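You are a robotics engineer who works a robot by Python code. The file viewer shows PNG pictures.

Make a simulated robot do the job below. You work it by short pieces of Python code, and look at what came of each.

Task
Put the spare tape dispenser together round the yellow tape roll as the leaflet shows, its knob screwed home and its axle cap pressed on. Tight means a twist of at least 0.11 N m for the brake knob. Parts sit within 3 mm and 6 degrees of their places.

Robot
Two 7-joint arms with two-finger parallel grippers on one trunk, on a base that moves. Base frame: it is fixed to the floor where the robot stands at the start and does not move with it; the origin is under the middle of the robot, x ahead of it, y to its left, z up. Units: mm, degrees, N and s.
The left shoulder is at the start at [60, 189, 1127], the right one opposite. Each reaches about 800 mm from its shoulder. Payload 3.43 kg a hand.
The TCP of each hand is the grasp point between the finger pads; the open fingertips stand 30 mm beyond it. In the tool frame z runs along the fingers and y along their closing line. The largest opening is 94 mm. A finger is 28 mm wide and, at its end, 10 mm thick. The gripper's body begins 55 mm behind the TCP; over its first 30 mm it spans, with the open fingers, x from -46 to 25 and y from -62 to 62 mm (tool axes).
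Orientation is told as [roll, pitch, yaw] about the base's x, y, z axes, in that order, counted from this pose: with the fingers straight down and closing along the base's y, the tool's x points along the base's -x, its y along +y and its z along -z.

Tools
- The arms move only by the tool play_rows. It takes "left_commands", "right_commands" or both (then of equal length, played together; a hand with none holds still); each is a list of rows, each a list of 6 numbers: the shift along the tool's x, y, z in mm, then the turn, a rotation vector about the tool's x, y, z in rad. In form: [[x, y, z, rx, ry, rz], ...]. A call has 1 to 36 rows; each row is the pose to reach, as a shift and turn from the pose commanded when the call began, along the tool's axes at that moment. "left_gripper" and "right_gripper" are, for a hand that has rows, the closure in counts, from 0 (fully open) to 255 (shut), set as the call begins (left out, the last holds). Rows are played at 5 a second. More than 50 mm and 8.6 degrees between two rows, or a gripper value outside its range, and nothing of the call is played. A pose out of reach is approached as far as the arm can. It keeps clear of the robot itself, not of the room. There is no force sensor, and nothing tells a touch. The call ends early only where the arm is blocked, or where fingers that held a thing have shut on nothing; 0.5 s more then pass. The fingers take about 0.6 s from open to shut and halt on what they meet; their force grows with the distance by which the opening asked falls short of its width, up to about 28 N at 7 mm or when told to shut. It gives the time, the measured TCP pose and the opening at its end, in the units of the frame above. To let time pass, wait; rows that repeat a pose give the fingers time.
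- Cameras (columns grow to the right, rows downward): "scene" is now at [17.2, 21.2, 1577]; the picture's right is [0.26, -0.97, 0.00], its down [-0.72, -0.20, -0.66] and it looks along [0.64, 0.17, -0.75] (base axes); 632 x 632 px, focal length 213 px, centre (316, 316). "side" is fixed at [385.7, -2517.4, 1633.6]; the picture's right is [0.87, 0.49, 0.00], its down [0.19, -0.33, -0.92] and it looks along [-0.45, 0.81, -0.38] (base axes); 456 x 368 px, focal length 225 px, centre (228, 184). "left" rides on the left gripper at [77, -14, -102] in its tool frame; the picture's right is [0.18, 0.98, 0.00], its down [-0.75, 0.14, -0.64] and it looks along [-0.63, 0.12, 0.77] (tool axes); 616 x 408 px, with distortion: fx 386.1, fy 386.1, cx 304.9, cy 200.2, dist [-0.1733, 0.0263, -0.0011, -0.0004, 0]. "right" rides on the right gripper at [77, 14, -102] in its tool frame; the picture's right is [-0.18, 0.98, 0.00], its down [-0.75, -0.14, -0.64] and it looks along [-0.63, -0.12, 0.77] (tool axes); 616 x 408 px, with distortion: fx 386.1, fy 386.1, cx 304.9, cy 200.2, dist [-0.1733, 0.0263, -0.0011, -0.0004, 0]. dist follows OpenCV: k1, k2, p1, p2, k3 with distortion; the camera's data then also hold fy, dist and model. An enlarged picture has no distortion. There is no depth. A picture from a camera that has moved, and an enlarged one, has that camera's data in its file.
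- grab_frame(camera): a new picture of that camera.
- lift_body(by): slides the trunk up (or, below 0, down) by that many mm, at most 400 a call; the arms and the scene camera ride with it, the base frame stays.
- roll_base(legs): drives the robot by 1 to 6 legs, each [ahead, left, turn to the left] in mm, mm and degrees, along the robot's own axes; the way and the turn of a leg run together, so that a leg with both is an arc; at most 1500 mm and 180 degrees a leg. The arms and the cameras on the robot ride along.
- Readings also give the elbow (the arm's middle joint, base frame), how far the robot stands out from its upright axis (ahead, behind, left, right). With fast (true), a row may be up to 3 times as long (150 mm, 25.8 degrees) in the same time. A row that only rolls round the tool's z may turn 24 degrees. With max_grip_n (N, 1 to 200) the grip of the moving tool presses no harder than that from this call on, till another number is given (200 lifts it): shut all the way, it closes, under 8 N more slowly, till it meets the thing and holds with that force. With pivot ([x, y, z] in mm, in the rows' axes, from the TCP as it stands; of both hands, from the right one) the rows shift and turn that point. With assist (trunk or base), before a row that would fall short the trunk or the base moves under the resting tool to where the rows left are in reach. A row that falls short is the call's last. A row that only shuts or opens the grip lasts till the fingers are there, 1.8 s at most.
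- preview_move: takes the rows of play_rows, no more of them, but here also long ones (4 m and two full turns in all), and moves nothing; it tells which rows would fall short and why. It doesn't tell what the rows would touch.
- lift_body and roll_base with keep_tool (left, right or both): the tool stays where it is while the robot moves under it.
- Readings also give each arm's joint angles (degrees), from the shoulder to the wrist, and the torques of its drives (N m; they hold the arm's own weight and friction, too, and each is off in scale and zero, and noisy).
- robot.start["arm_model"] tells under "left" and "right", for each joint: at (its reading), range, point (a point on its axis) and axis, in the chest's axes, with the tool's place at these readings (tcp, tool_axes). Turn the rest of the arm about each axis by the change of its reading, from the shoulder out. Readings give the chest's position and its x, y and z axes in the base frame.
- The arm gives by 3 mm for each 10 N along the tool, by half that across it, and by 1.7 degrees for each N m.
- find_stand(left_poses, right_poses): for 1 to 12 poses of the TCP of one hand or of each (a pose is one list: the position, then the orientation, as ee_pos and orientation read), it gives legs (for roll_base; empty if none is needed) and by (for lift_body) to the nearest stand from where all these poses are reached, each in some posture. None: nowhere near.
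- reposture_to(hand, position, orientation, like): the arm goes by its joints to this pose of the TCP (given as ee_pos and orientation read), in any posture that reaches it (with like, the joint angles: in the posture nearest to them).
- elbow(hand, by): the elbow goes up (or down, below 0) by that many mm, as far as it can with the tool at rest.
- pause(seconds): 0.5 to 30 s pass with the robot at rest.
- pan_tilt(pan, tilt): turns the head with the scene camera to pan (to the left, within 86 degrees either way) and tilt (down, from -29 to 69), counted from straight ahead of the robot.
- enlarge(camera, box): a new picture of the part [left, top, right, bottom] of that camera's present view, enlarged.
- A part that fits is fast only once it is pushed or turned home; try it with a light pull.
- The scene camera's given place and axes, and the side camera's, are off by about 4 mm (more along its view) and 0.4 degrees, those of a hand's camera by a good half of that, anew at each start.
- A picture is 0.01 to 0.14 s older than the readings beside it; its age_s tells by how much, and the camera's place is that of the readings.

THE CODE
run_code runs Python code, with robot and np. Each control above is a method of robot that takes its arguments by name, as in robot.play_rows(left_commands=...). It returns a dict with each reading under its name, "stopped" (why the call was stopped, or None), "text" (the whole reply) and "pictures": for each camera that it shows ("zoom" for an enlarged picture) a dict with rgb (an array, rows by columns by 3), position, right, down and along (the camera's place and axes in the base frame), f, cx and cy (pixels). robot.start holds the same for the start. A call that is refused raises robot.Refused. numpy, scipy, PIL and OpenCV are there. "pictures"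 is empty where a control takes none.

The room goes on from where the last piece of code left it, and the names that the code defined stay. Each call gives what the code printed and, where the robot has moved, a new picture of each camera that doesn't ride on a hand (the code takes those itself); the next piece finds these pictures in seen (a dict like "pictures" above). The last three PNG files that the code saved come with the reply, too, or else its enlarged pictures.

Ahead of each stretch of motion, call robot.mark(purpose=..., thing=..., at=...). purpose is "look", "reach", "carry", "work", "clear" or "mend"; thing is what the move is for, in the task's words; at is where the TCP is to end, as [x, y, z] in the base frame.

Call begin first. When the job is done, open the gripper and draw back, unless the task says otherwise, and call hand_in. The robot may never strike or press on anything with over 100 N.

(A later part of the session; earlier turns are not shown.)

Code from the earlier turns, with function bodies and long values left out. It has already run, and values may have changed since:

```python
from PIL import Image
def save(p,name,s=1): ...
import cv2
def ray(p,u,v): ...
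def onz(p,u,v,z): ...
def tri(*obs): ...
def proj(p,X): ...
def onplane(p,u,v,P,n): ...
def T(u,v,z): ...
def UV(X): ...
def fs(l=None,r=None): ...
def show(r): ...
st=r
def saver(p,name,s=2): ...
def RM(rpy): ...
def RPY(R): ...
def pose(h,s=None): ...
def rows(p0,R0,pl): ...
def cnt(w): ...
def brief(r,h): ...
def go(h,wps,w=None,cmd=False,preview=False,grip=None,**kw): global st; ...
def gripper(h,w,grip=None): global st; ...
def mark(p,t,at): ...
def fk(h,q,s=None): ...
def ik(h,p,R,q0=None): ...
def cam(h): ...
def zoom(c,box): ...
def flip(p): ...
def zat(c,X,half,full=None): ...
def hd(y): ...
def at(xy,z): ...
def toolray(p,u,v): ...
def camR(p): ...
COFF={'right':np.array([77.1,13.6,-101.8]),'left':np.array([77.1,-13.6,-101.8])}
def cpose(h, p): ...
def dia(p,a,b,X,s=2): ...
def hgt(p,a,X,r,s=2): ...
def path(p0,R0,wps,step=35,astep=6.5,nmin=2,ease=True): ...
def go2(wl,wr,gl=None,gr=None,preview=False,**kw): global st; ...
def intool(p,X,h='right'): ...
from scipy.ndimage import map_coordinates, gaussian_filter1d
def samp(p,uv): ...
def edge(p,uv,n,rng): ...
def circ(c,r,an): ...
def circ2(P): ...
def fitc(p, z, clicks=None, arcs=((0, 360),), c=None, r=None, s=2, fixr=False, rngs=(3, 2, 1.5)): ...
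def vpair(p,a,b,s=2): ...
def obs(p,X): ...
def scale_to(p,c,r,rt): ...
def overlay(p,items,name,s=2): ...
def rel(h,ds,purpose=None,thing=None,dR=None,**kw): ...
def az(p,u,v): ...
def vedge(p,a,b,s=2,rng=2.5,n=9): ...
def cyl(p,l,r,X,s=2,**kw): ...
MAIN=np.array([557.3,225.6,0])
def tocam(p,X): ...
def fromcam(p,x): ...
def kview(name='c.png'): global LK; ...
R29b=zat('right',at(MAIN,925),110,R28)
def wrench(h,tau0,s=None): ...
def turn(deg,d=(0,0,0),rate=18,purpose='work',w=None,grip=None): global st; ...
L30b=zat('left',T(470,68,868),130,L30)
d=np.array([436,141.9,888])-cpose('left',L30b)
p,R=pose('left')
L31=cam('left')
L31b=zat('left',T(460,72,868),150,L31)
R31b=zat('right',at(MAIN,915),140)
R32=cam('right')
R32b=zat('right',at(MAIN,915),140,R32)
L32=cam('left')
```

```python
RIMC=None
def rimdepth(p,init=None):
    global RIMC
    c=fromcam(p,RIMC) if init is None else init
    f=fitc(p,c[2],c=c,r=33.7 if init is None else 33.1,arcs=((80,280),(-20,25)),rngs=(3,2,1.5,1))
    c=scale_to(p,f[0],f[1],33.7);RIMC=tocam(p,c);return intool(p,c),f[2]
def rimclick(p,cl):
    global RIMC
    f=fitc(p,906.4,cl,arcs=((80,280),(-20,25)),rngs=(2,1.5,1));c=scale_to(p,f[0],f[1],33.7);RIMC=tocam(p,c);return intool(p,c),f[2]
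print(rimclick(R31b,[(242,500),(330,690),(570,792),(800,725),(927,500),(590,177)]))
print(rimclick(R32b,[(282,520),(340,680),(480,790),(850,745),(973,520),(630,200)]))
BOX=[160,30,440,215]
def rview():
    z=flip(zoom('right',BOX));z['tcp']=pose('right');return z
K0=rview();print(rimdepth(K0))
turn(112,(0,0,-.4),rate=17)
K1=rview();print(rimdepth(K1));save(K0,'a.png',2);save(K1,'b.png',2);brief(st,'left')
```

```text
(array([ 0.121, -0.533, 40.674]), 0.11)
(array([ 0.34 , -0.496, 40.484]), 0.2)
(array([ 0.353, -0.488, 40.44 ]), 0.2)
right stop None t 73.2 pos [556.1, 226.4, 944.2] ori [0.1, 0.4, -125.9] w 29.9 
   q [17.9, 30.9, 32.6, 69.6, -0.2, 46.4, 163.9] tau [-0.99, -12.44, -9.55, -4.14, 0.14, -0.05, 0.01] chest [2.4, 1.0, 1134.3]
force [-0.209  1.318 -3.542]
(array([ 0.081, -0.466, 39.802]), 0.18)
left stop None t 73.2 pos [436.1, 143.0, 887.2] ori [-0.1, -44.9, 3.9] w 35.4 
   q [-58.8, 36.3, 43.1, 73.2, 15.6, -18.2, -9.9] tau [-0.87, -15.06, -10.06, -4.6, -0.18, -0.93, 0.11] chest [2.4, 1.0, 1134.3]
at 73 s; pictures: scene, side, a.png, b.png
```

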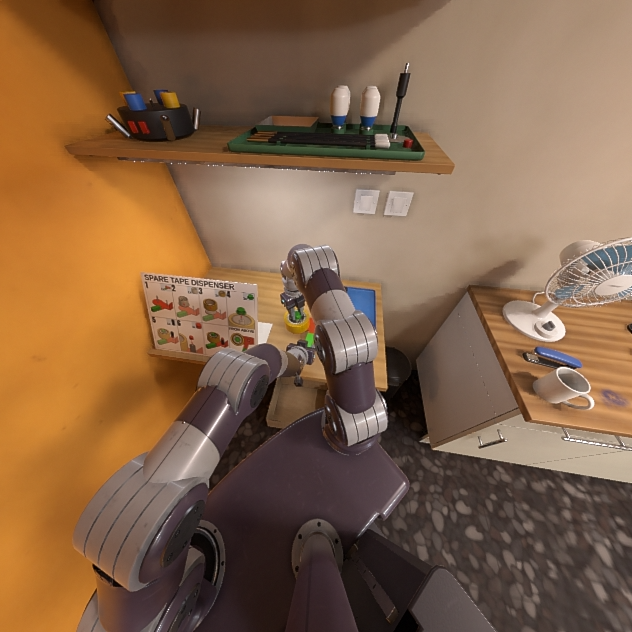

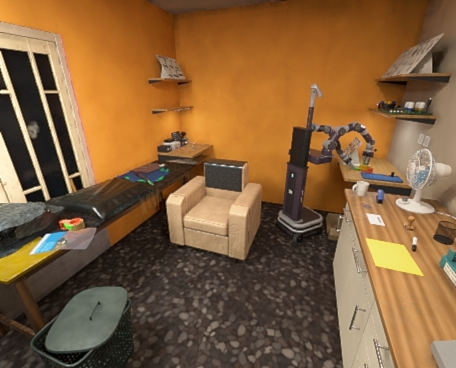

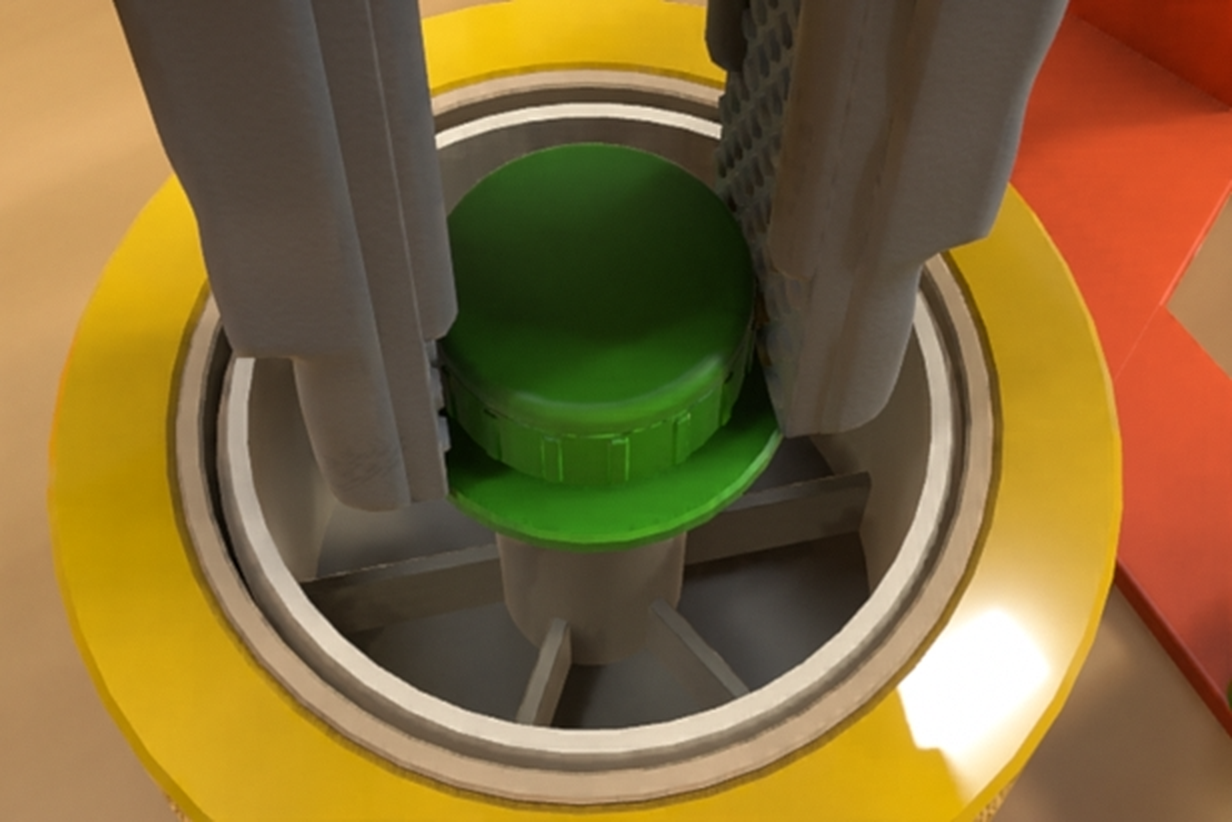

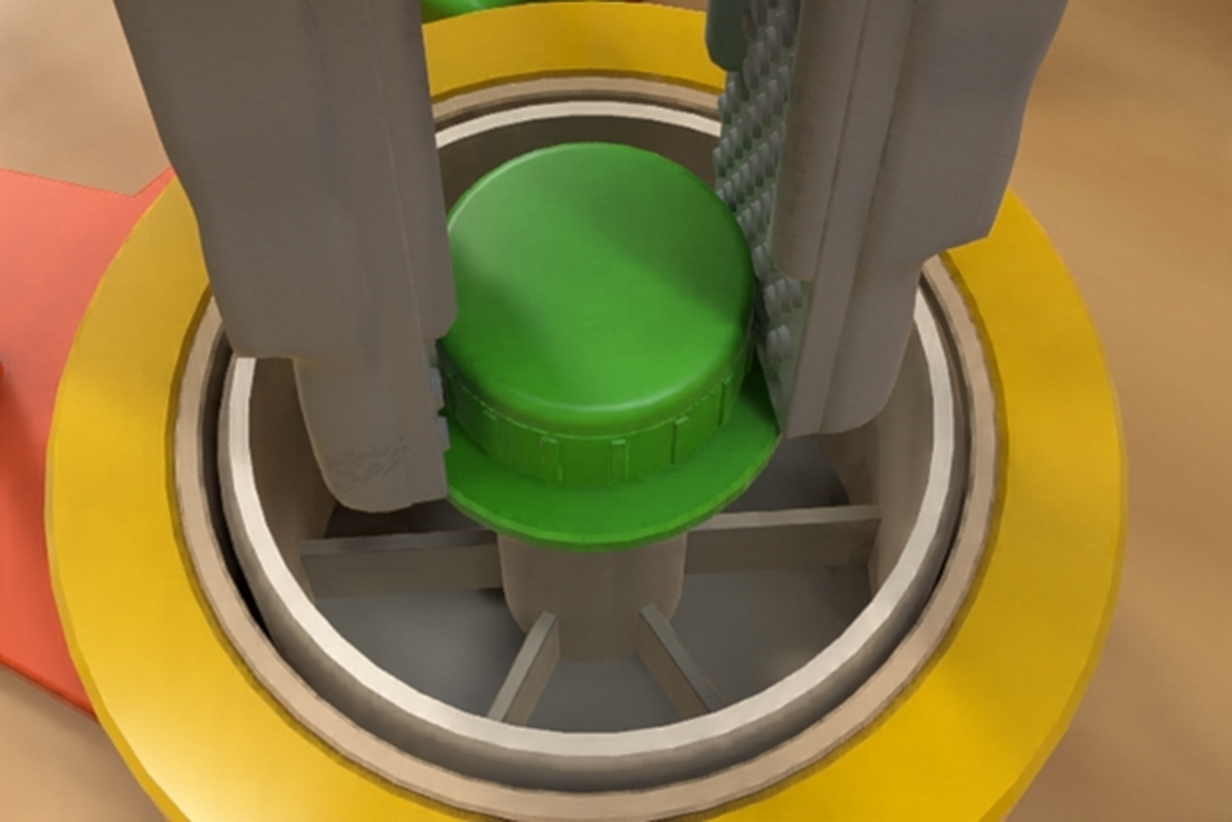

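```python
def opening(w,up):
    global st
    p,R=pose('right');mark('work','brake knob',p+[0,0,up])
    st=robot.play_rows(right_commands=[[0,0,-up*.6,0,0,0],[0,0,-up,0,0,0]],right_gripper=cnt(w));brief(st,'right')
def knobpos(p,init=None):
    global KTC
    c=fromcam(p,KTC);f=fitc(p,c[2],c=c,r=14.8,arcs=((-50,50),(72,88),(-88,-72)),rngs=(8,4,2,1));c=scale_to(p,f[0],f[1],14.8);return intool(p,c),f[2]
opening(44,1.6)
if st['right_gripper_width']>38:
    turn(-326,rate=23)
K2=rview();save(K2,'a.png',2)
```

```text
right stop None t 74.1 pos [556.4, 226.7, 944.7] ori [0.1, 0.3, -125.9] w 44.8 
   q [18.0, 30.9, 32.6, 69.6, -0.1, 46.6, 163.8] tau [-0.01, -14.39, -10.54, -4.39, -0.01, 0.13, -0.08] chest [2.7, 1.4, 1134.3]
right stop None t 77.9 pos [556.0, 226.0, 944.4] ori [-0.1, 0.5, -159.8] w 44.8 
   q [18.1, 31.3, 31.2, 71.2, 0.1, 45.8, -162.5] tau [-0.11, -14.44, -10.32, -4.52, 0.0, 0.03, 0.0] chest [2.7, 1.4, 1134.3]
force [ 0.003  0.131 -0.4  ]
at 78 s; pictures: scene, side, a.png
```

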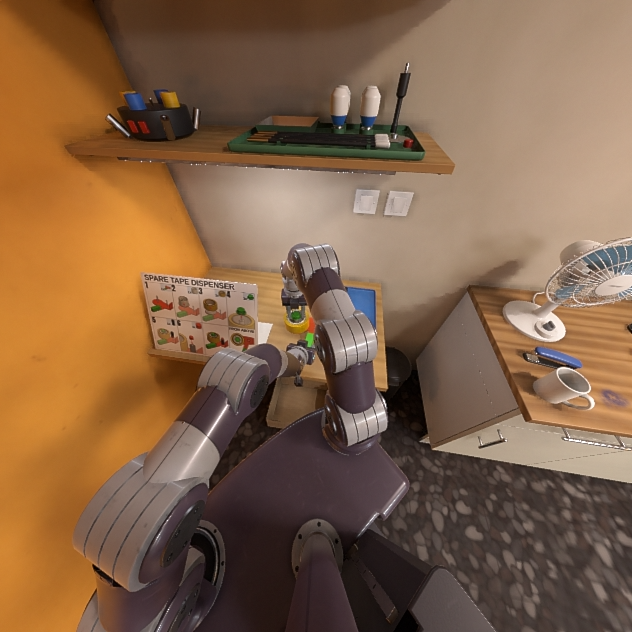

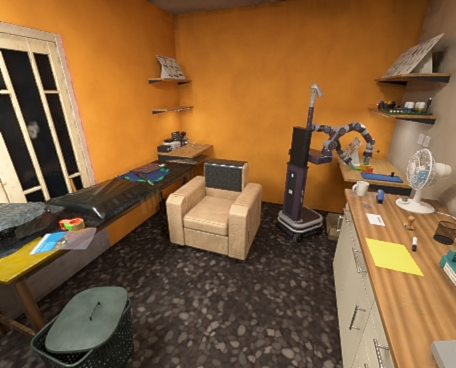

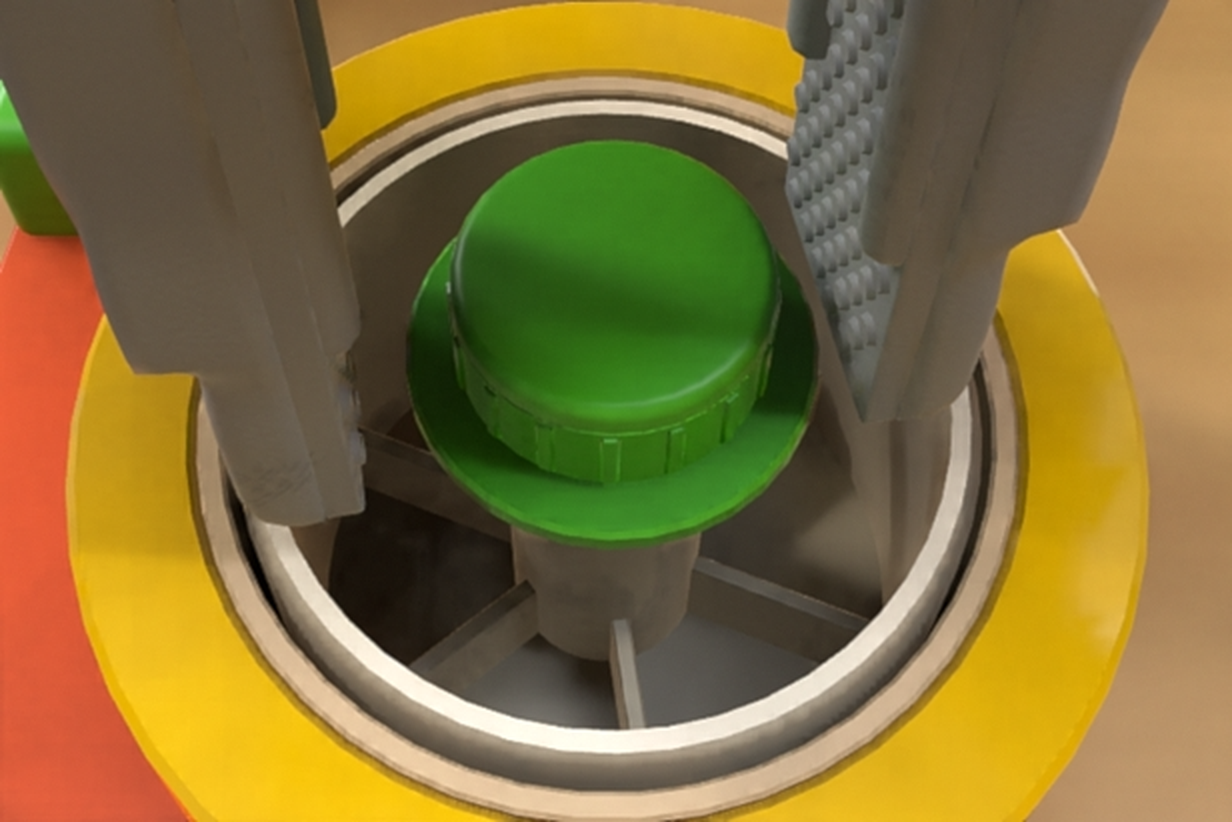

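```python
c,_=rimclick(K2,[(300,545),(420,680),(610,728),(850,640),(951,440),(610,113)]);print(c)
def closing(d):
    global st
    st=robot.play_rows(right_commands=[[*map(float,d),0,0,0]]*1,right_gripper=255);brief(st,'right')
assert c[2]>39.3
mark('work','brake knob',pose('right')[0])
closing([0,-1.2,-.3])
K3=rview();save(K3,'a.png',2)
```

```text
[ 0.071 -2.803 40.015]
right stop None t 79.2 pos [555.9, 226.4, 943.1] ori [-0.3, 0.7, -159.9] w 29.6 
   q [17.9, 31.2, 31.2, 71.1, 0.0, 45.6, -162.3] tau [-0.02, -13.29, -9.81, -3.83, 0.15, 0.62, -0.06] chest [2.9, 1.5, 1134.3]
at 79 s; pictures: scene, side, a.png
```

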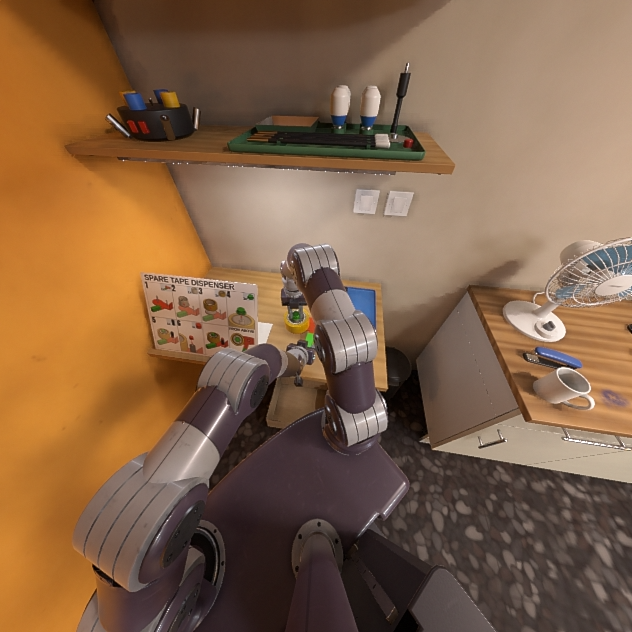

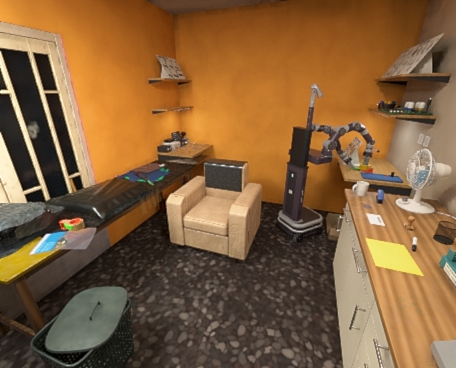

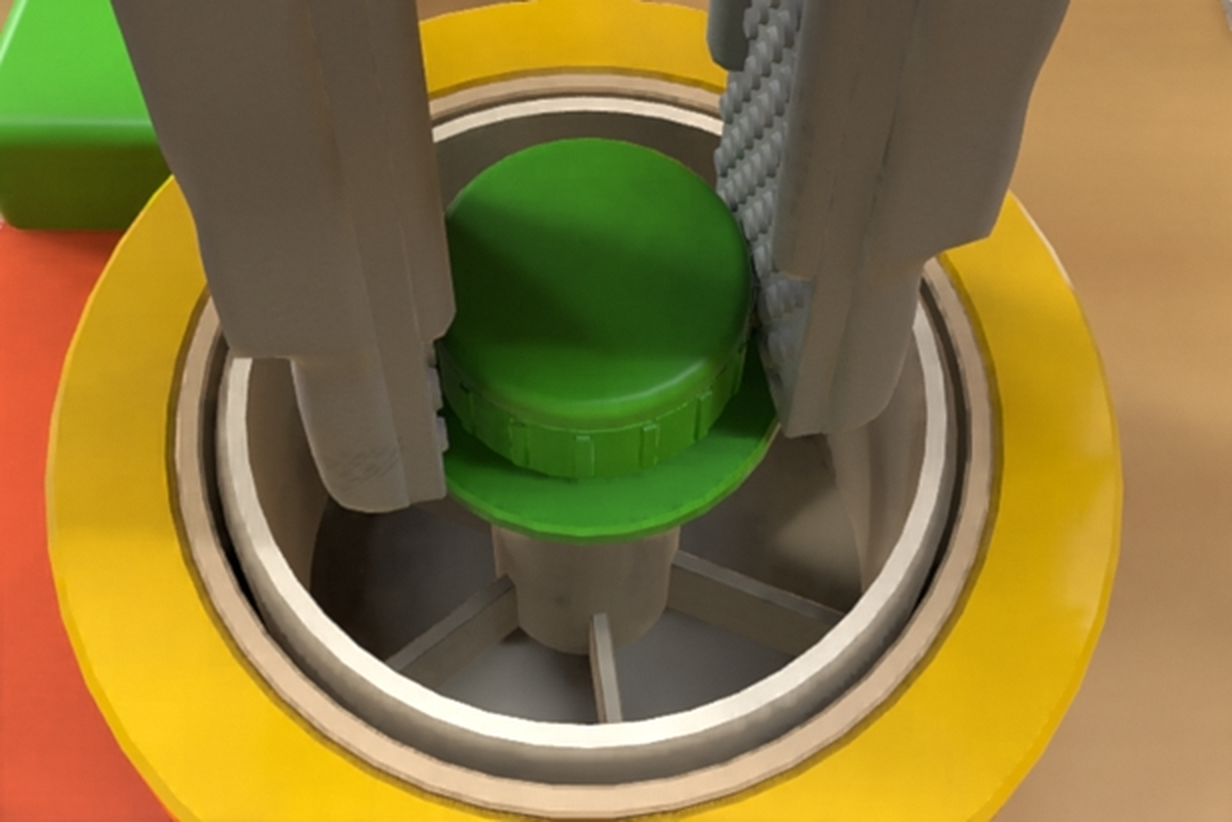

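```python
print(rimclick(K3,[(248,450),(330,620),(590,723),(830,630),(926,440),(590,111)]))
def ribs(*Ks,name='a.png'):
    Image.fromarray(np.vstack([cv2.resize(k['rgb'][185:285,205:405],None,fx=4,fy=4,interpolation=cv2.INTER_CUBIC) for k in Ks])).save(name)
turn(160,(0,0,-.6),rate=20)
K4=rview();print(rimdepth(K4));Ks=[K3,K4]
if abs(st['right_joint torques'][6]+.03)<.11:
    turn(166,(0,0,-.6),rate=20)
    K5=rview();print(rimdepth(K5));Ks.append(K5)
ribs(*Ks);save(Ks[-1],'b.png',2);brief(st,'left')
```

```text
(array([-0.862, -0.141, 40.384]), 0.11)
right stop None t 81.6 pos [556.6, 227.5, 943.7] ori [0.1, -0.3, 40.0] w 29.1 
   q [18.0, 31.9, 30.3, 71.6, 0.1, 45.8, -2.3] tau [0.47, -13.75, -10.31, -4.69, -0.2, 0.05, -0.01] chest [2.6, 1.5, 1134.3]
force [ 0.873 -0.717 -0.677]
(array([-1.043, -0.865, 39.733]), 0.19)
right stop None t 84.1 pos [556.4, 227.5, 942.1] ori [0.2, 0.5, -126.2] w 29.1 
   q [17.8, 32.2, 29.6, 72.1, -0.2, 45.4, 164.3] tau [-0.39, -13.32, -9.63, -3.77, 0.04, 0.65, -0.07] chest [3.0, 1.5, 1134.3]
force [-2.069 -1.079 -0.239]
(array([-1.034, -0.29 , 38.96 ]), 0.1)
left stop None t 84.1 pos [436.3, 143.0, 887.2] ori [-0.1, -45.0, 3.7] w 34.9 
   q [-58.8, 36.2, 43.1, 73.3, 15.5, -18.2, -9.9] tau [-0.29, -14.42, -9.92, -4.35, -0.03, -0.79, 0.09] chest [3.0, 1.5, 1134.3]
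at 84 s; pictures: scene, side, a.png, b.png
```

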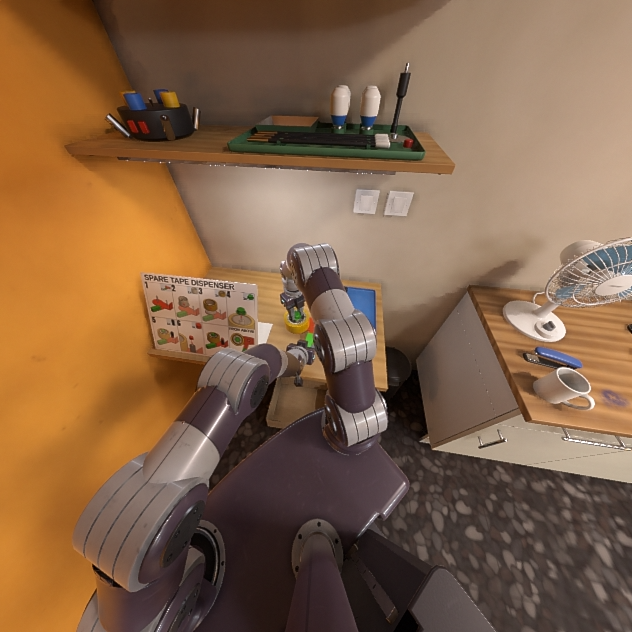

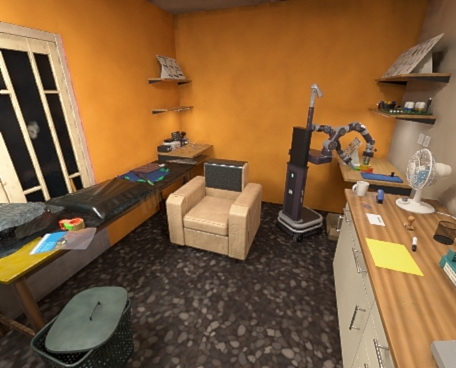

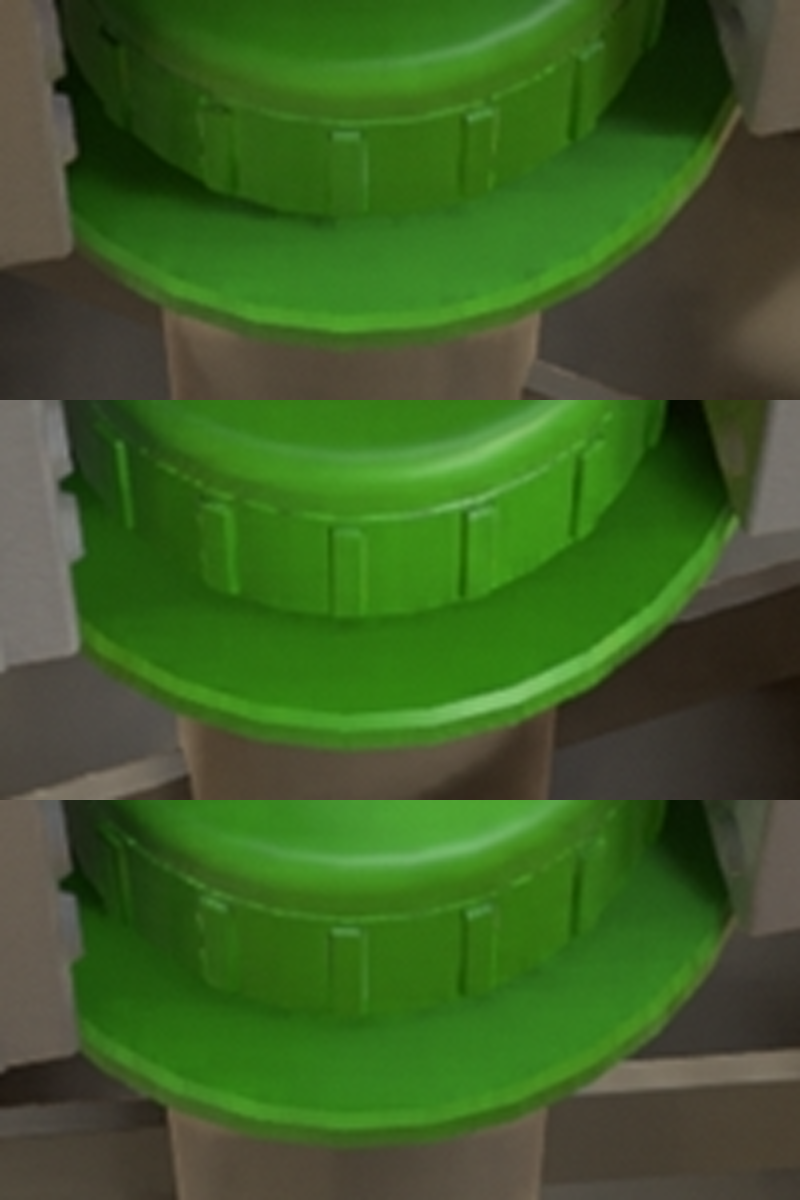

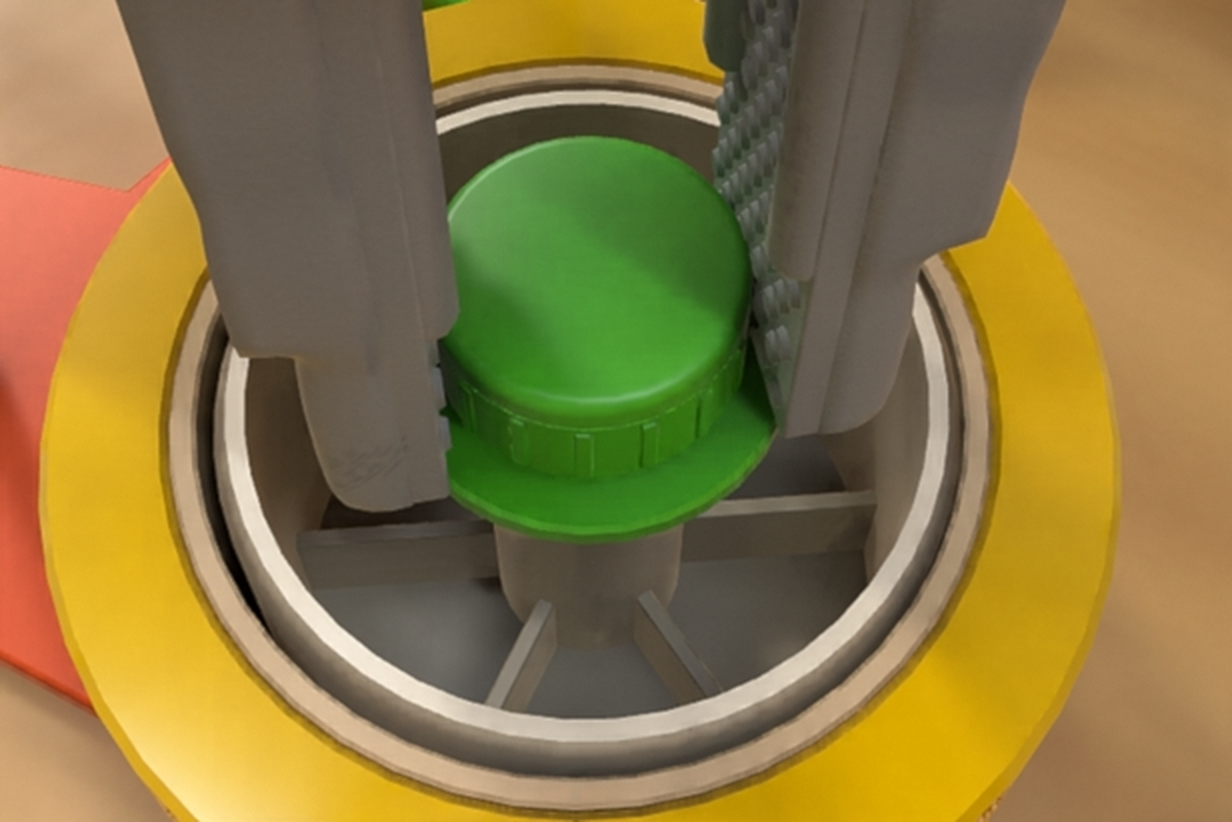

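```python
opening(44,.8)
if st['right_gripper_width']>38:
    turn(-326,rate=23)
K6=rview();save(K6,'a.png',2)
def rimsearch(p):
    global RIMC
    best=None;c0=fromcam(p,RIMC);R=p['tcp'][1]
    for dx in(-1.5,0,1.5):
        for dy in(-2.4,-1.2,0,1.2,2.4):
            f=fitc(p,c0[2],c=c0+R@[dx,dy,0],r=33.6,arcs=((125,265),(-30,35)),rngs=(3,2,1))
            if abs(f[1]-33.7)<.7 and(best is None or f[2]<best[2]):best=f
    c=scale_to(p,best[0],best[1],33.7);overlay(p,[best],'a.png');return intool(p,c),best[2]
print(rimsearch(K6))
```

```text
right stop None t 85.0 pos [556.7, 228.1, 941.9] ori [0.1, 0.4, -126.2] w 44.0 
   q [17.9, 32.2, 29.6, 72.1, -0.1, 45.5, 164.2] tau [-0.03, -14.45, -10.5, -4.55, -0.01, 0.13, -0.07] chest [2.7, 1.4, 1134.3]
right stop None t 88.7 pos [557.2, 227.8, 941.4] ori [-0.3, 0.2, -159.7] w 44.0 
   q [18.1, 32.7, 28.7, 72.7, 0.3, 45.5, -162.8] tau [0.11, -14.17, -10.14, -4.54, -0.06, -0.01, -0.01] chest [2.8, 1.4, 1134.3]
force [ 0.417 -0.033 -0.938]
(array([ 0.175, -0.976, 39.568]), 0.11)
at 89 s; pictures: scene, side, a.png
```

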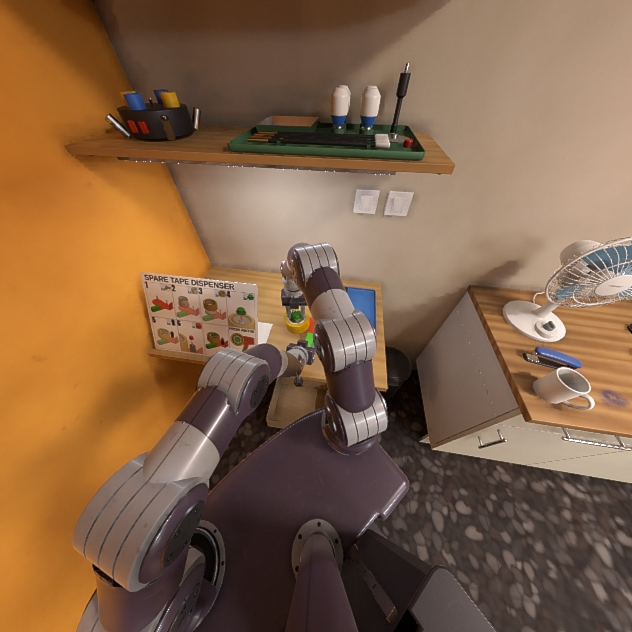

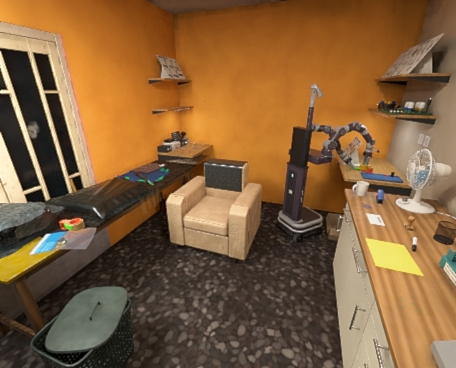

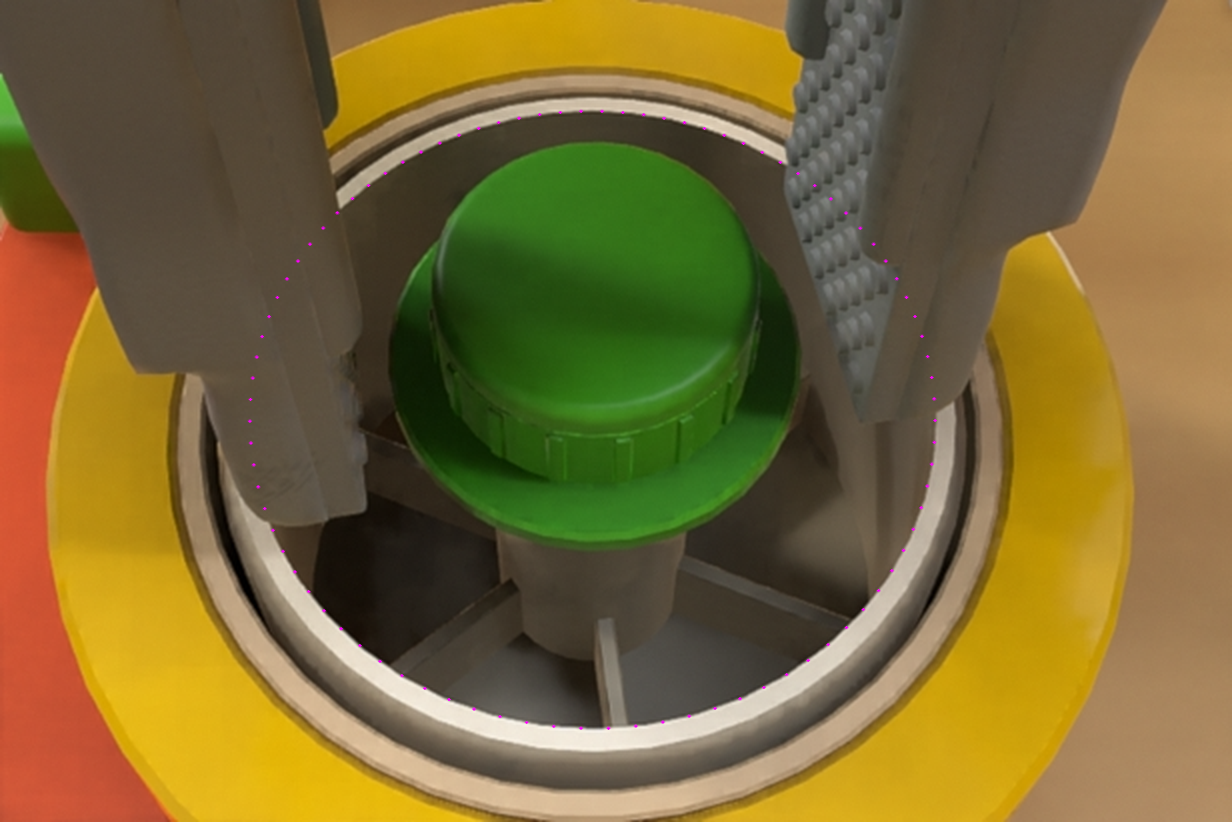

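```python
def knobh(p,rimcl,topcl):
    rim=fitc(p,906.4,rimcl,arcs=((125,265),(-30,35)),rngs=(2,1.5,1));c=scale_to(p,rim[0],rim[1],33.7)
    t=fitc(p,925,topcl,arcs=((-50,50),),rngs=(2,1.5,1));o=p['position'];far=t[0]+t[1]*at((t[0]-o)/np.linalg.norm((t[0]-o)[:2]),0)
    D=np.linalg.norm((c-o)[:2])+14.8;z=o[2]+(far-o)[2]*D/np.linalg.norm((far-o)[:2]);return round(z-c[2],2),rim[2],t[2]
print('R31b',knobh(R31b,[(242,500),(330,690),(570,792),(800,725),(927,500),(590,177)],[(470,243),(585,202),(700,243),(745,340)]))
print('K2',knobh(K2,[(300,545),(420,680),(610,728),(850,640),(951,440),(610,113)],[(452,280),(500,182),(613,140),(727,182),(777,280)]))
print('K6',knobh(K6,[(285,555),(400,675),(600,728),(840,635),(935,440),(600,111)],[(433,280),(480,184),(595,142),(710,184),(760,280)]))
print('R29b (bottom 9.1 over hub)',knobh(R29b,[(221,520),(262,720),(330,800),(1091,500),(1050,700),(990,790),(640,140)],[(480,215),(640,149),(790,205),(857,340)]))
```

```text
R31b (np.float64(19.95), 0.11, 0.1)
K2 (np.float64(20.1), 0.1, 0.1)
K6 (np.float64(19.18), 0.1, 0.09)
R29b (bottom 9.1 over hub) (np.float64(23.5), 0.1, 0.21)
at 89 s; pictures: none, as the robot has not moved
```

```python
def stroke(d=(0,0,0),feed=.55):
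    global Ks
    mark('work','brake knob',pose('right')[0]);closing(d);Ks=[rview()]
    assert 28<st['right_gripper_width']<31.5
    for a in (160,166):
        turn(a,(0,0,-feed),rate=20);Ks.append(rview())
        if st['stopped'] or abs(st['right_joint torques'][6]+.03)>.11:break
    ribs(*Ks);save(Ks[-1],'b.png',2)
    for k in Ks: print(rimsearch(k))
    ribs(*Ks)
stroke()
```

```text
right stop None t 90.4 pos [556.4, 227.7, 942.2] ori [-0.4, 0.6, -160.0] w 29.0 
   q [18.0, 32.3, 28.9, 73.1, 0.3, 44.9, -162.4] tau [-0.03, -14.34, -10.22, -4.61, -0.22, -0.17, -0.02] chest [2.5, 1.4, 1134.3]
right stop None t 92.7 pos [556.7, 227.7, 943.3] ori [-0.2, -0.3, 39.9] w 29.0 
   q [17.8, 32.4, 28.3, 72.8, -0.3, 45.9, -1.6] tau [-0.5, -13.16, -9.51, -3.8, 0.31, 0.57, -0.05] chest [2.5, 0.0, 1128.8]
force [-2.58   0.144 -0.801]
right stop None t 95.2 pos [555.9, 228.3, 941.0] ori [0.0, 0.5, -126.1] w 29.0 
   q [17.9, 32.6, 27.9, 73.3, 0.1, 45.6, 163.9] tau [-0.07, -14.46, -10.02, -4.43, 0.12, -0.22, -0.08] chest [2.3, 0.1, 1128.8]
force [ 0.37   1.09  -1.841]
(array([ 0.66 , -0.297, 40.313]), 0.1)
(array([ 0.162, -1.063, 39.713]), 0.1)
(array([ 0.385,  0.047, 39.308]), 0.12)
at 95 s; pictures: scene, side, b.png, a.png
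```

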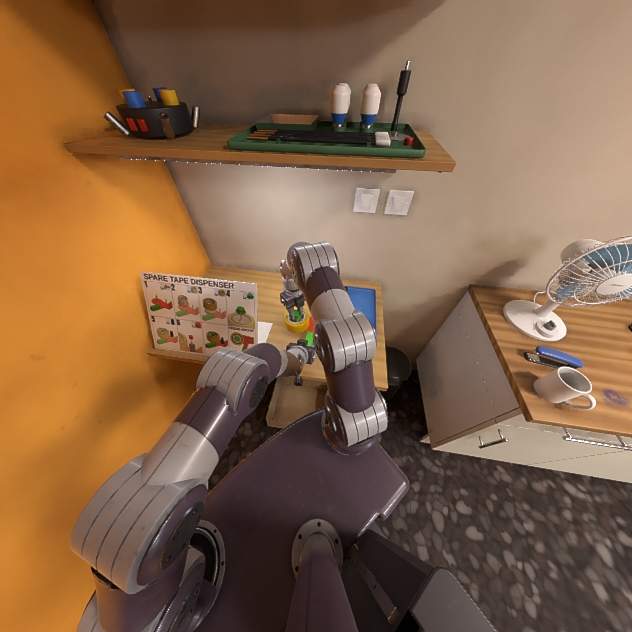

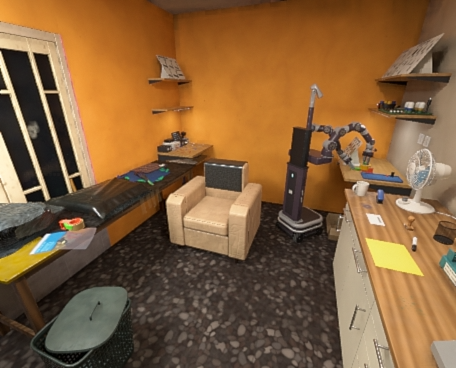

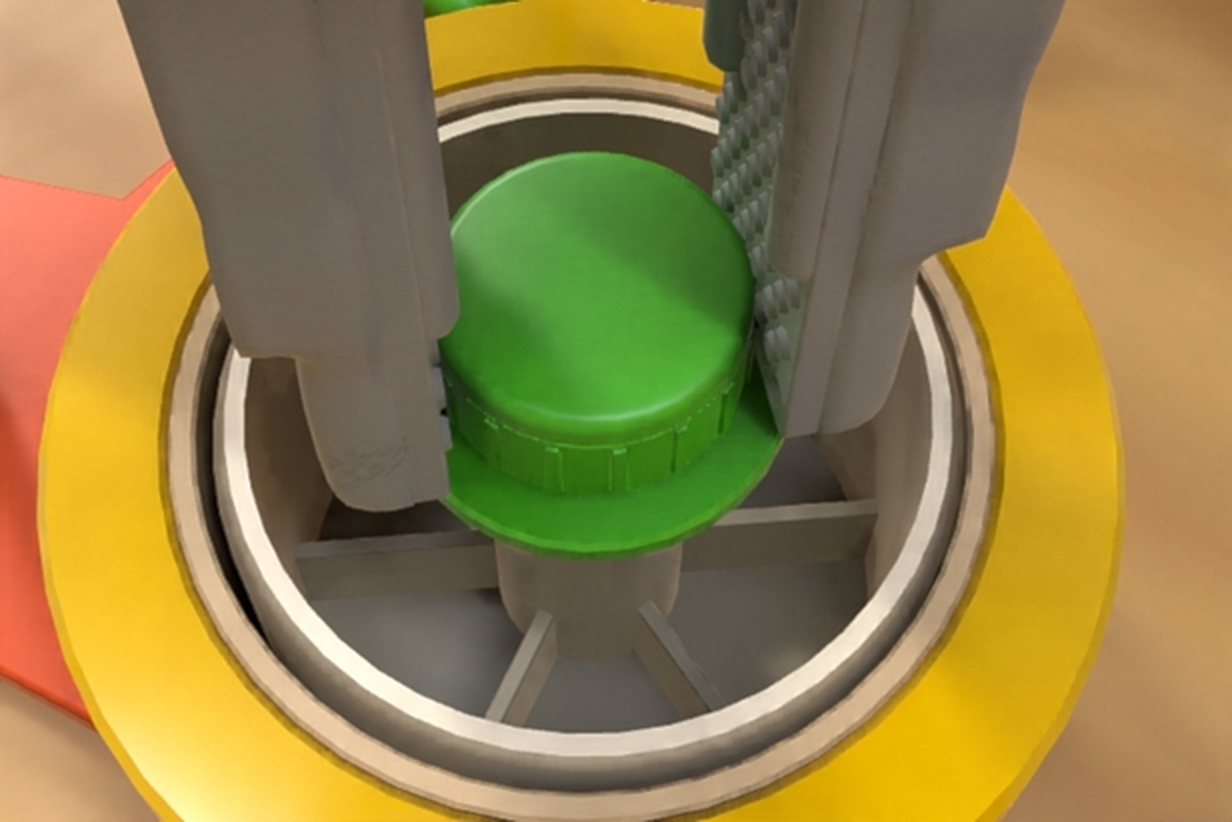

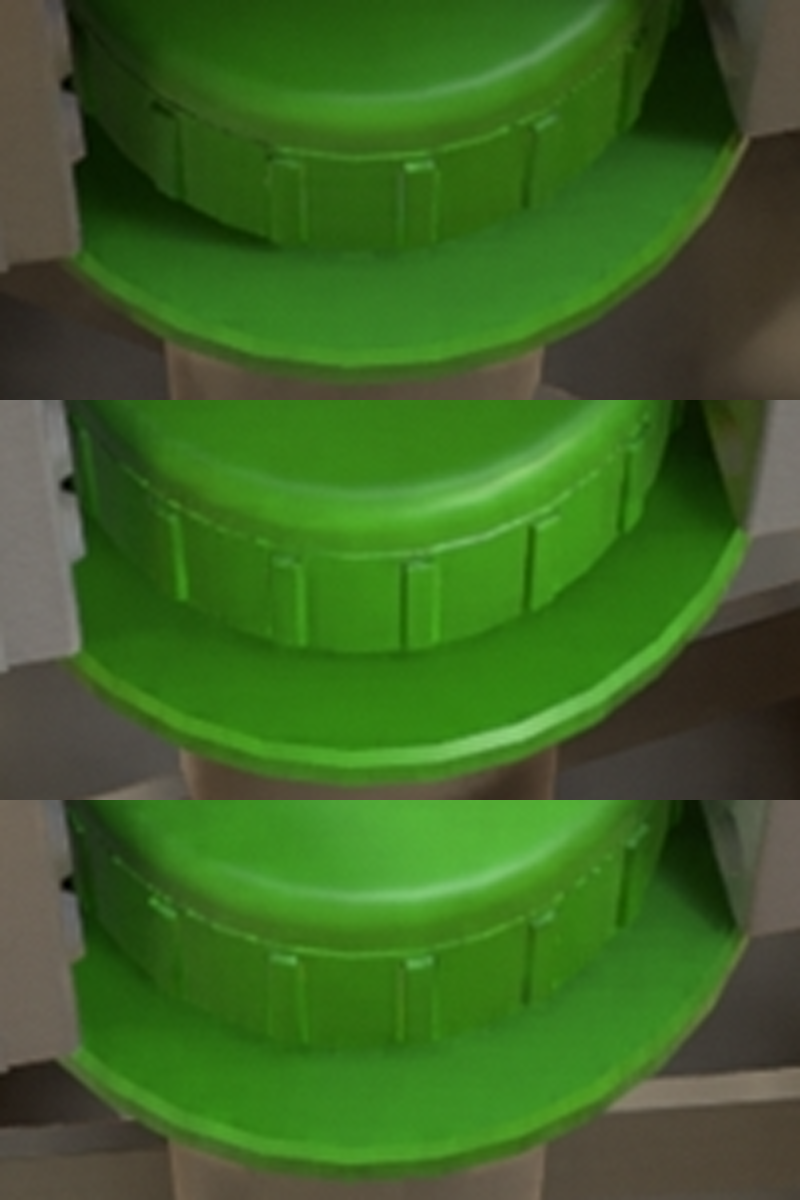

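```python
def knobauto(p):
    c,_=rimsearch(p);t,R=p['tcp'];C=cpose('right',p)+R@c;o=p['position'];dirv=at((C-o)/np.linalg.norm((C-o)[:2]),0)
    zs=np.arange(12,22,.02);uv=proj(p,[C+14.8*dirv+[0,0,z] for z in zs]);S=samp(p,uv);g=S[:,1]-(S[:,0]+S[:,2])/2
    h=zs[np.argmin(np.gradient(gaussian_filter1d(g,8)))];return c,round(h,2),round(c[2]-h-19.7,2)
def rewind(up):
    global KO
    opening(44,up);assert st['right_gripper_width']>38
    turn(-(st['right_joint angles'][6]+162.5),rate=23);KO=rview();o=knobauto(KO);print('rim, knob height, spare',o);return o
print(knobauto(K2),knobauto(K6))
o=rewind(.4)
if o[2]>-.2 and abs(o[0][0])<2.5 and abs(o[0][1]+.5)<2.5: stroke((o[0][0]*.6,(o[0][1]+.5)*.6,0))
```

```text
(array([ 0.064, -2.802, 40.024]), np.float64(20.04), np.float64(0.28)) (array([ 0.175, -0.976, 39.568]), np.float64(19.12), np.float64(0.75))
right stop None t 95.9 pos [556.3, 228.2, 940.8] ori [-0.1, 0.5, -126.1] w 43.7 
   q [18.0, 32.6, 27.9, 73.3, 0.2, 45.7, 163.8] tau [-0.17, -14.44, -10.33, -4.52, 0.01, 0.05, -0.07] chest [2.5, 0.3, 1128.8]
right stop None t 99.6 pos [556.2, 226.3, 941.9] ori [-0.5, 0.1, -159.5] w 43.7 
   q [18.0, 33.0, 27.4, 73.6, 0.5, 45.7, -163.1] tau [-0.07, -13.95, -10.51, -4.74, 0.03, 0.15, 0.0] chest [2.6, 0.3, 1128.8]
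force [-0.243  0.087  0.163]
rim, knob height, spare (array([ 0.752, -0.515, 38.945]), np.float64(18.16), np.float64(1.09))
right stop None t 101.5 pos [556.4, 226.1, 941.9] ori [-0.4, 0.6, -159.5] w 29.4 
   q [18.0, 32.7, 27.6, 73.9, 0.3, 45.1, -162.9] tau [-0.17, -14.51, -10.23, -4.72, -0.13, -0.25, -0.04] chest [2.2, 0.2, 1128.9]
right stop None t 104.0 pos [556.4, 226.3, 941.6] ori [0.1, -0.5, 40.2] w 29.2 
   q [17.9, 33.0, 27.1, 73.9, -0.1, 45.3, -2.2] tau [-0.82, -15.16, -11.35, -5.04, 0.04, 0.34, 0.01] chest [2.7, 0.1, 1128.8]
force [-1.183 -0.106  3.14 ]
right stop None t 106.5 pos [557.6, 228.6, 940.4] ori [0.0, 0.5, -125.7] w 29.2 
   q [18.0, 33.2, 26.8, 74.2, 0.0, 45.3, 163.5] tau [-0.24, -15.45, -10.44, -4.19, 0.01, 0.39, 0.0] chest [2.8, 0.5, 1128.8]
force [-1.42  -0.835  1.681]
(array([ 0.111, -0.496, 38.861]), 0.1)
(array([-0.053, -0.948, 38.553]), 0.12)
(array([-0.214, -0.074, 37.808]), 0.11)
at 106 s; pictures: scene, side, b.png, a.png
```

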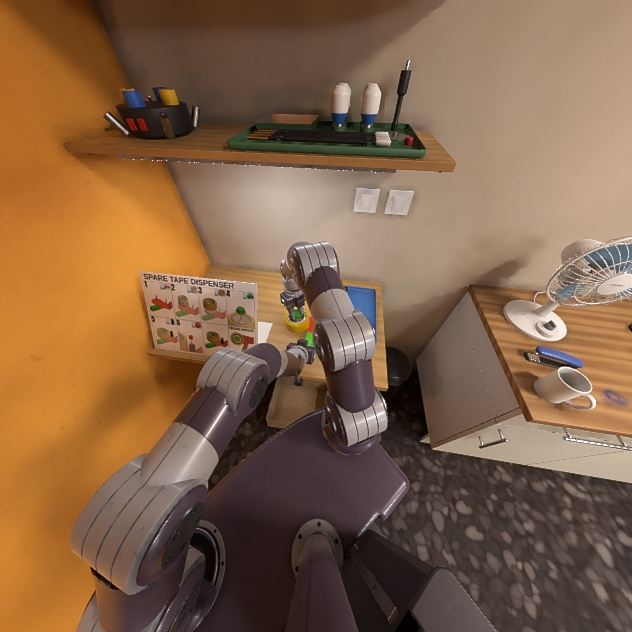

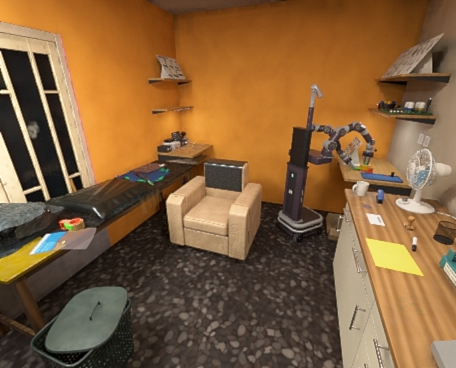

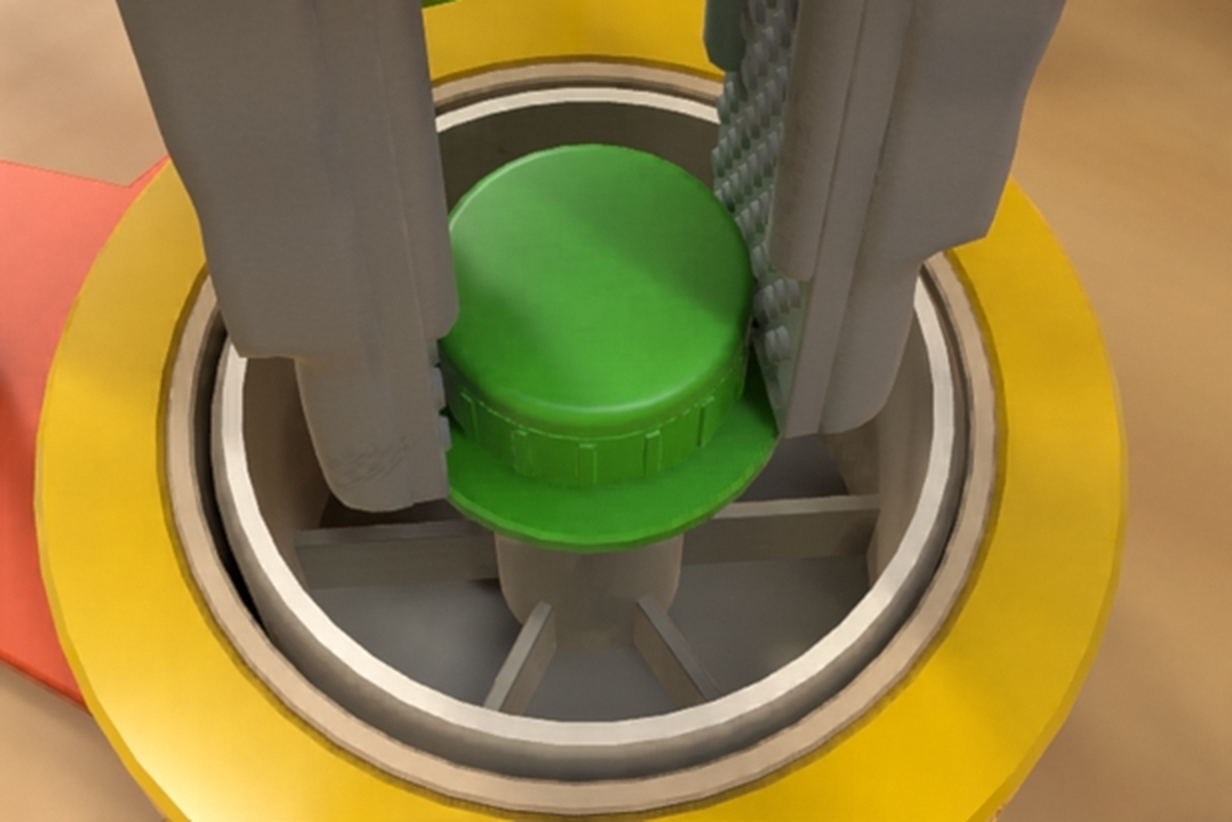

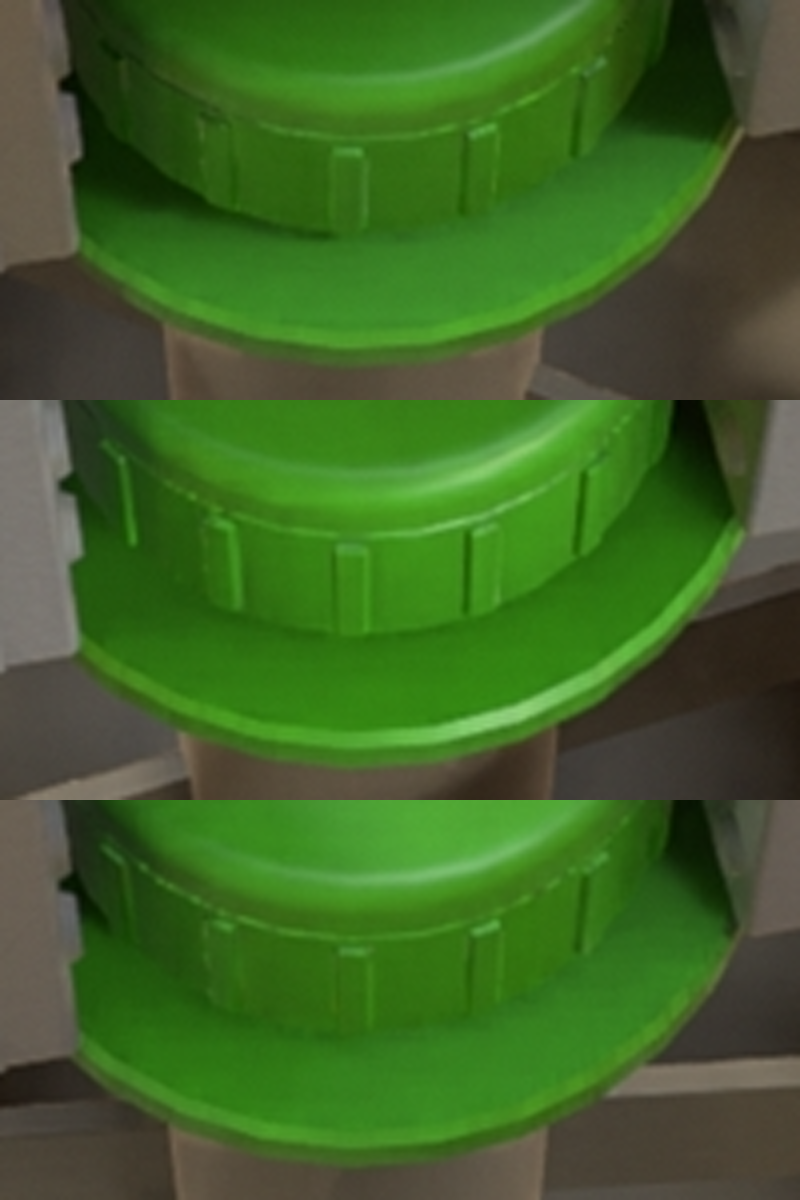

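```python
o=rewind(0)
if o[2]>-.2 and abs(o[0][0])<2.5 and abs(o[0][1]+.5)<2.5: stroke((o[0][0]*.6,(o[0][1]+.5)*.6,max(0,o[2]-.8)),feed=.7)
```

```text
right stop None t 107.2 pos [557.9, 227.5, 941.8] ori [0.0, 0.3, -125.7] w 44.1 
   q [18.0, 33.4, 26.7, 74.0, 0.1, 45.6, 163.4] tau [-0.19, -14.25, -10.34, -4.57, -0.03, 0.05, -0.04] chest [2.5, 0.2, 1128.8]
right stop None t 111.1 pos [557.5, 227.1, 941.4] ori [-0.4, 0.5, -159.6] w 44.1 
   q [18.0, 33.1, 26.7, 74.6, 0.3, 44.9, -162.9] tau [-0.56, -14.2, -9.93, -4.29, -0.09, 0.04, -0.02] chest [2.4, 0.2, 1128.8]
force [ 0.048 -0.059 -1.214]
rim, knob height, spare (array([ 0.57 , -0.416, 38.663]), np.float64(17.32), np.float64(1.64))
right stop None t 112.6 pos [557.9, 227.7, 940.3] ori [-0.5, 0.3, -159.8] w 30.1 
   q [18.1, 33.4, 26.6, 74.4, 0.4, 45.1, -162.8] tau [0.44, -14.09, -10.57, -4.91, -0.12, -0.13, -0.05] chest [2.3, 0.2, 1128.8]
right stop None t 114.9 pos [558.0, 228.2, 939.8] ori [-0.1, -0.5, 40.3] w 30.1 
   q [17.9, 33.5, 26.5, 74.5, -0.1, 44.9, -2.4] tau [-0.85, -14.26, -9.52, -3.63, 0.5, 0.29, 0.06] chest [2.5, 0.2, 1128.8]
force [-2.706  1.42  -1.28 ]
right stop None t 117.6 pos [557.6, 227.4, 940.4] ori [0.3, 0.5, -125.9] w 29.2 
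   q [17.9, 33.8, 26.1, 74.4, -0.3, 44.9, 164.0] tau [-1.29, -12.45, -8.96, -3.59, 0.51, 0.38, 0.2] chest [2.3, -0.2, 1128.8]
force [-2.79   1.687 -2.973]
(array([ 0.575, -0.107, 37.55 ]), 0.08)
(array([-0.515, -0.637, 36.974]), 0.11)
(array([-1.416, -0.288, 36.879]), 0.1)
at 118 s; pictures: scene, side, b.png, a.png
```

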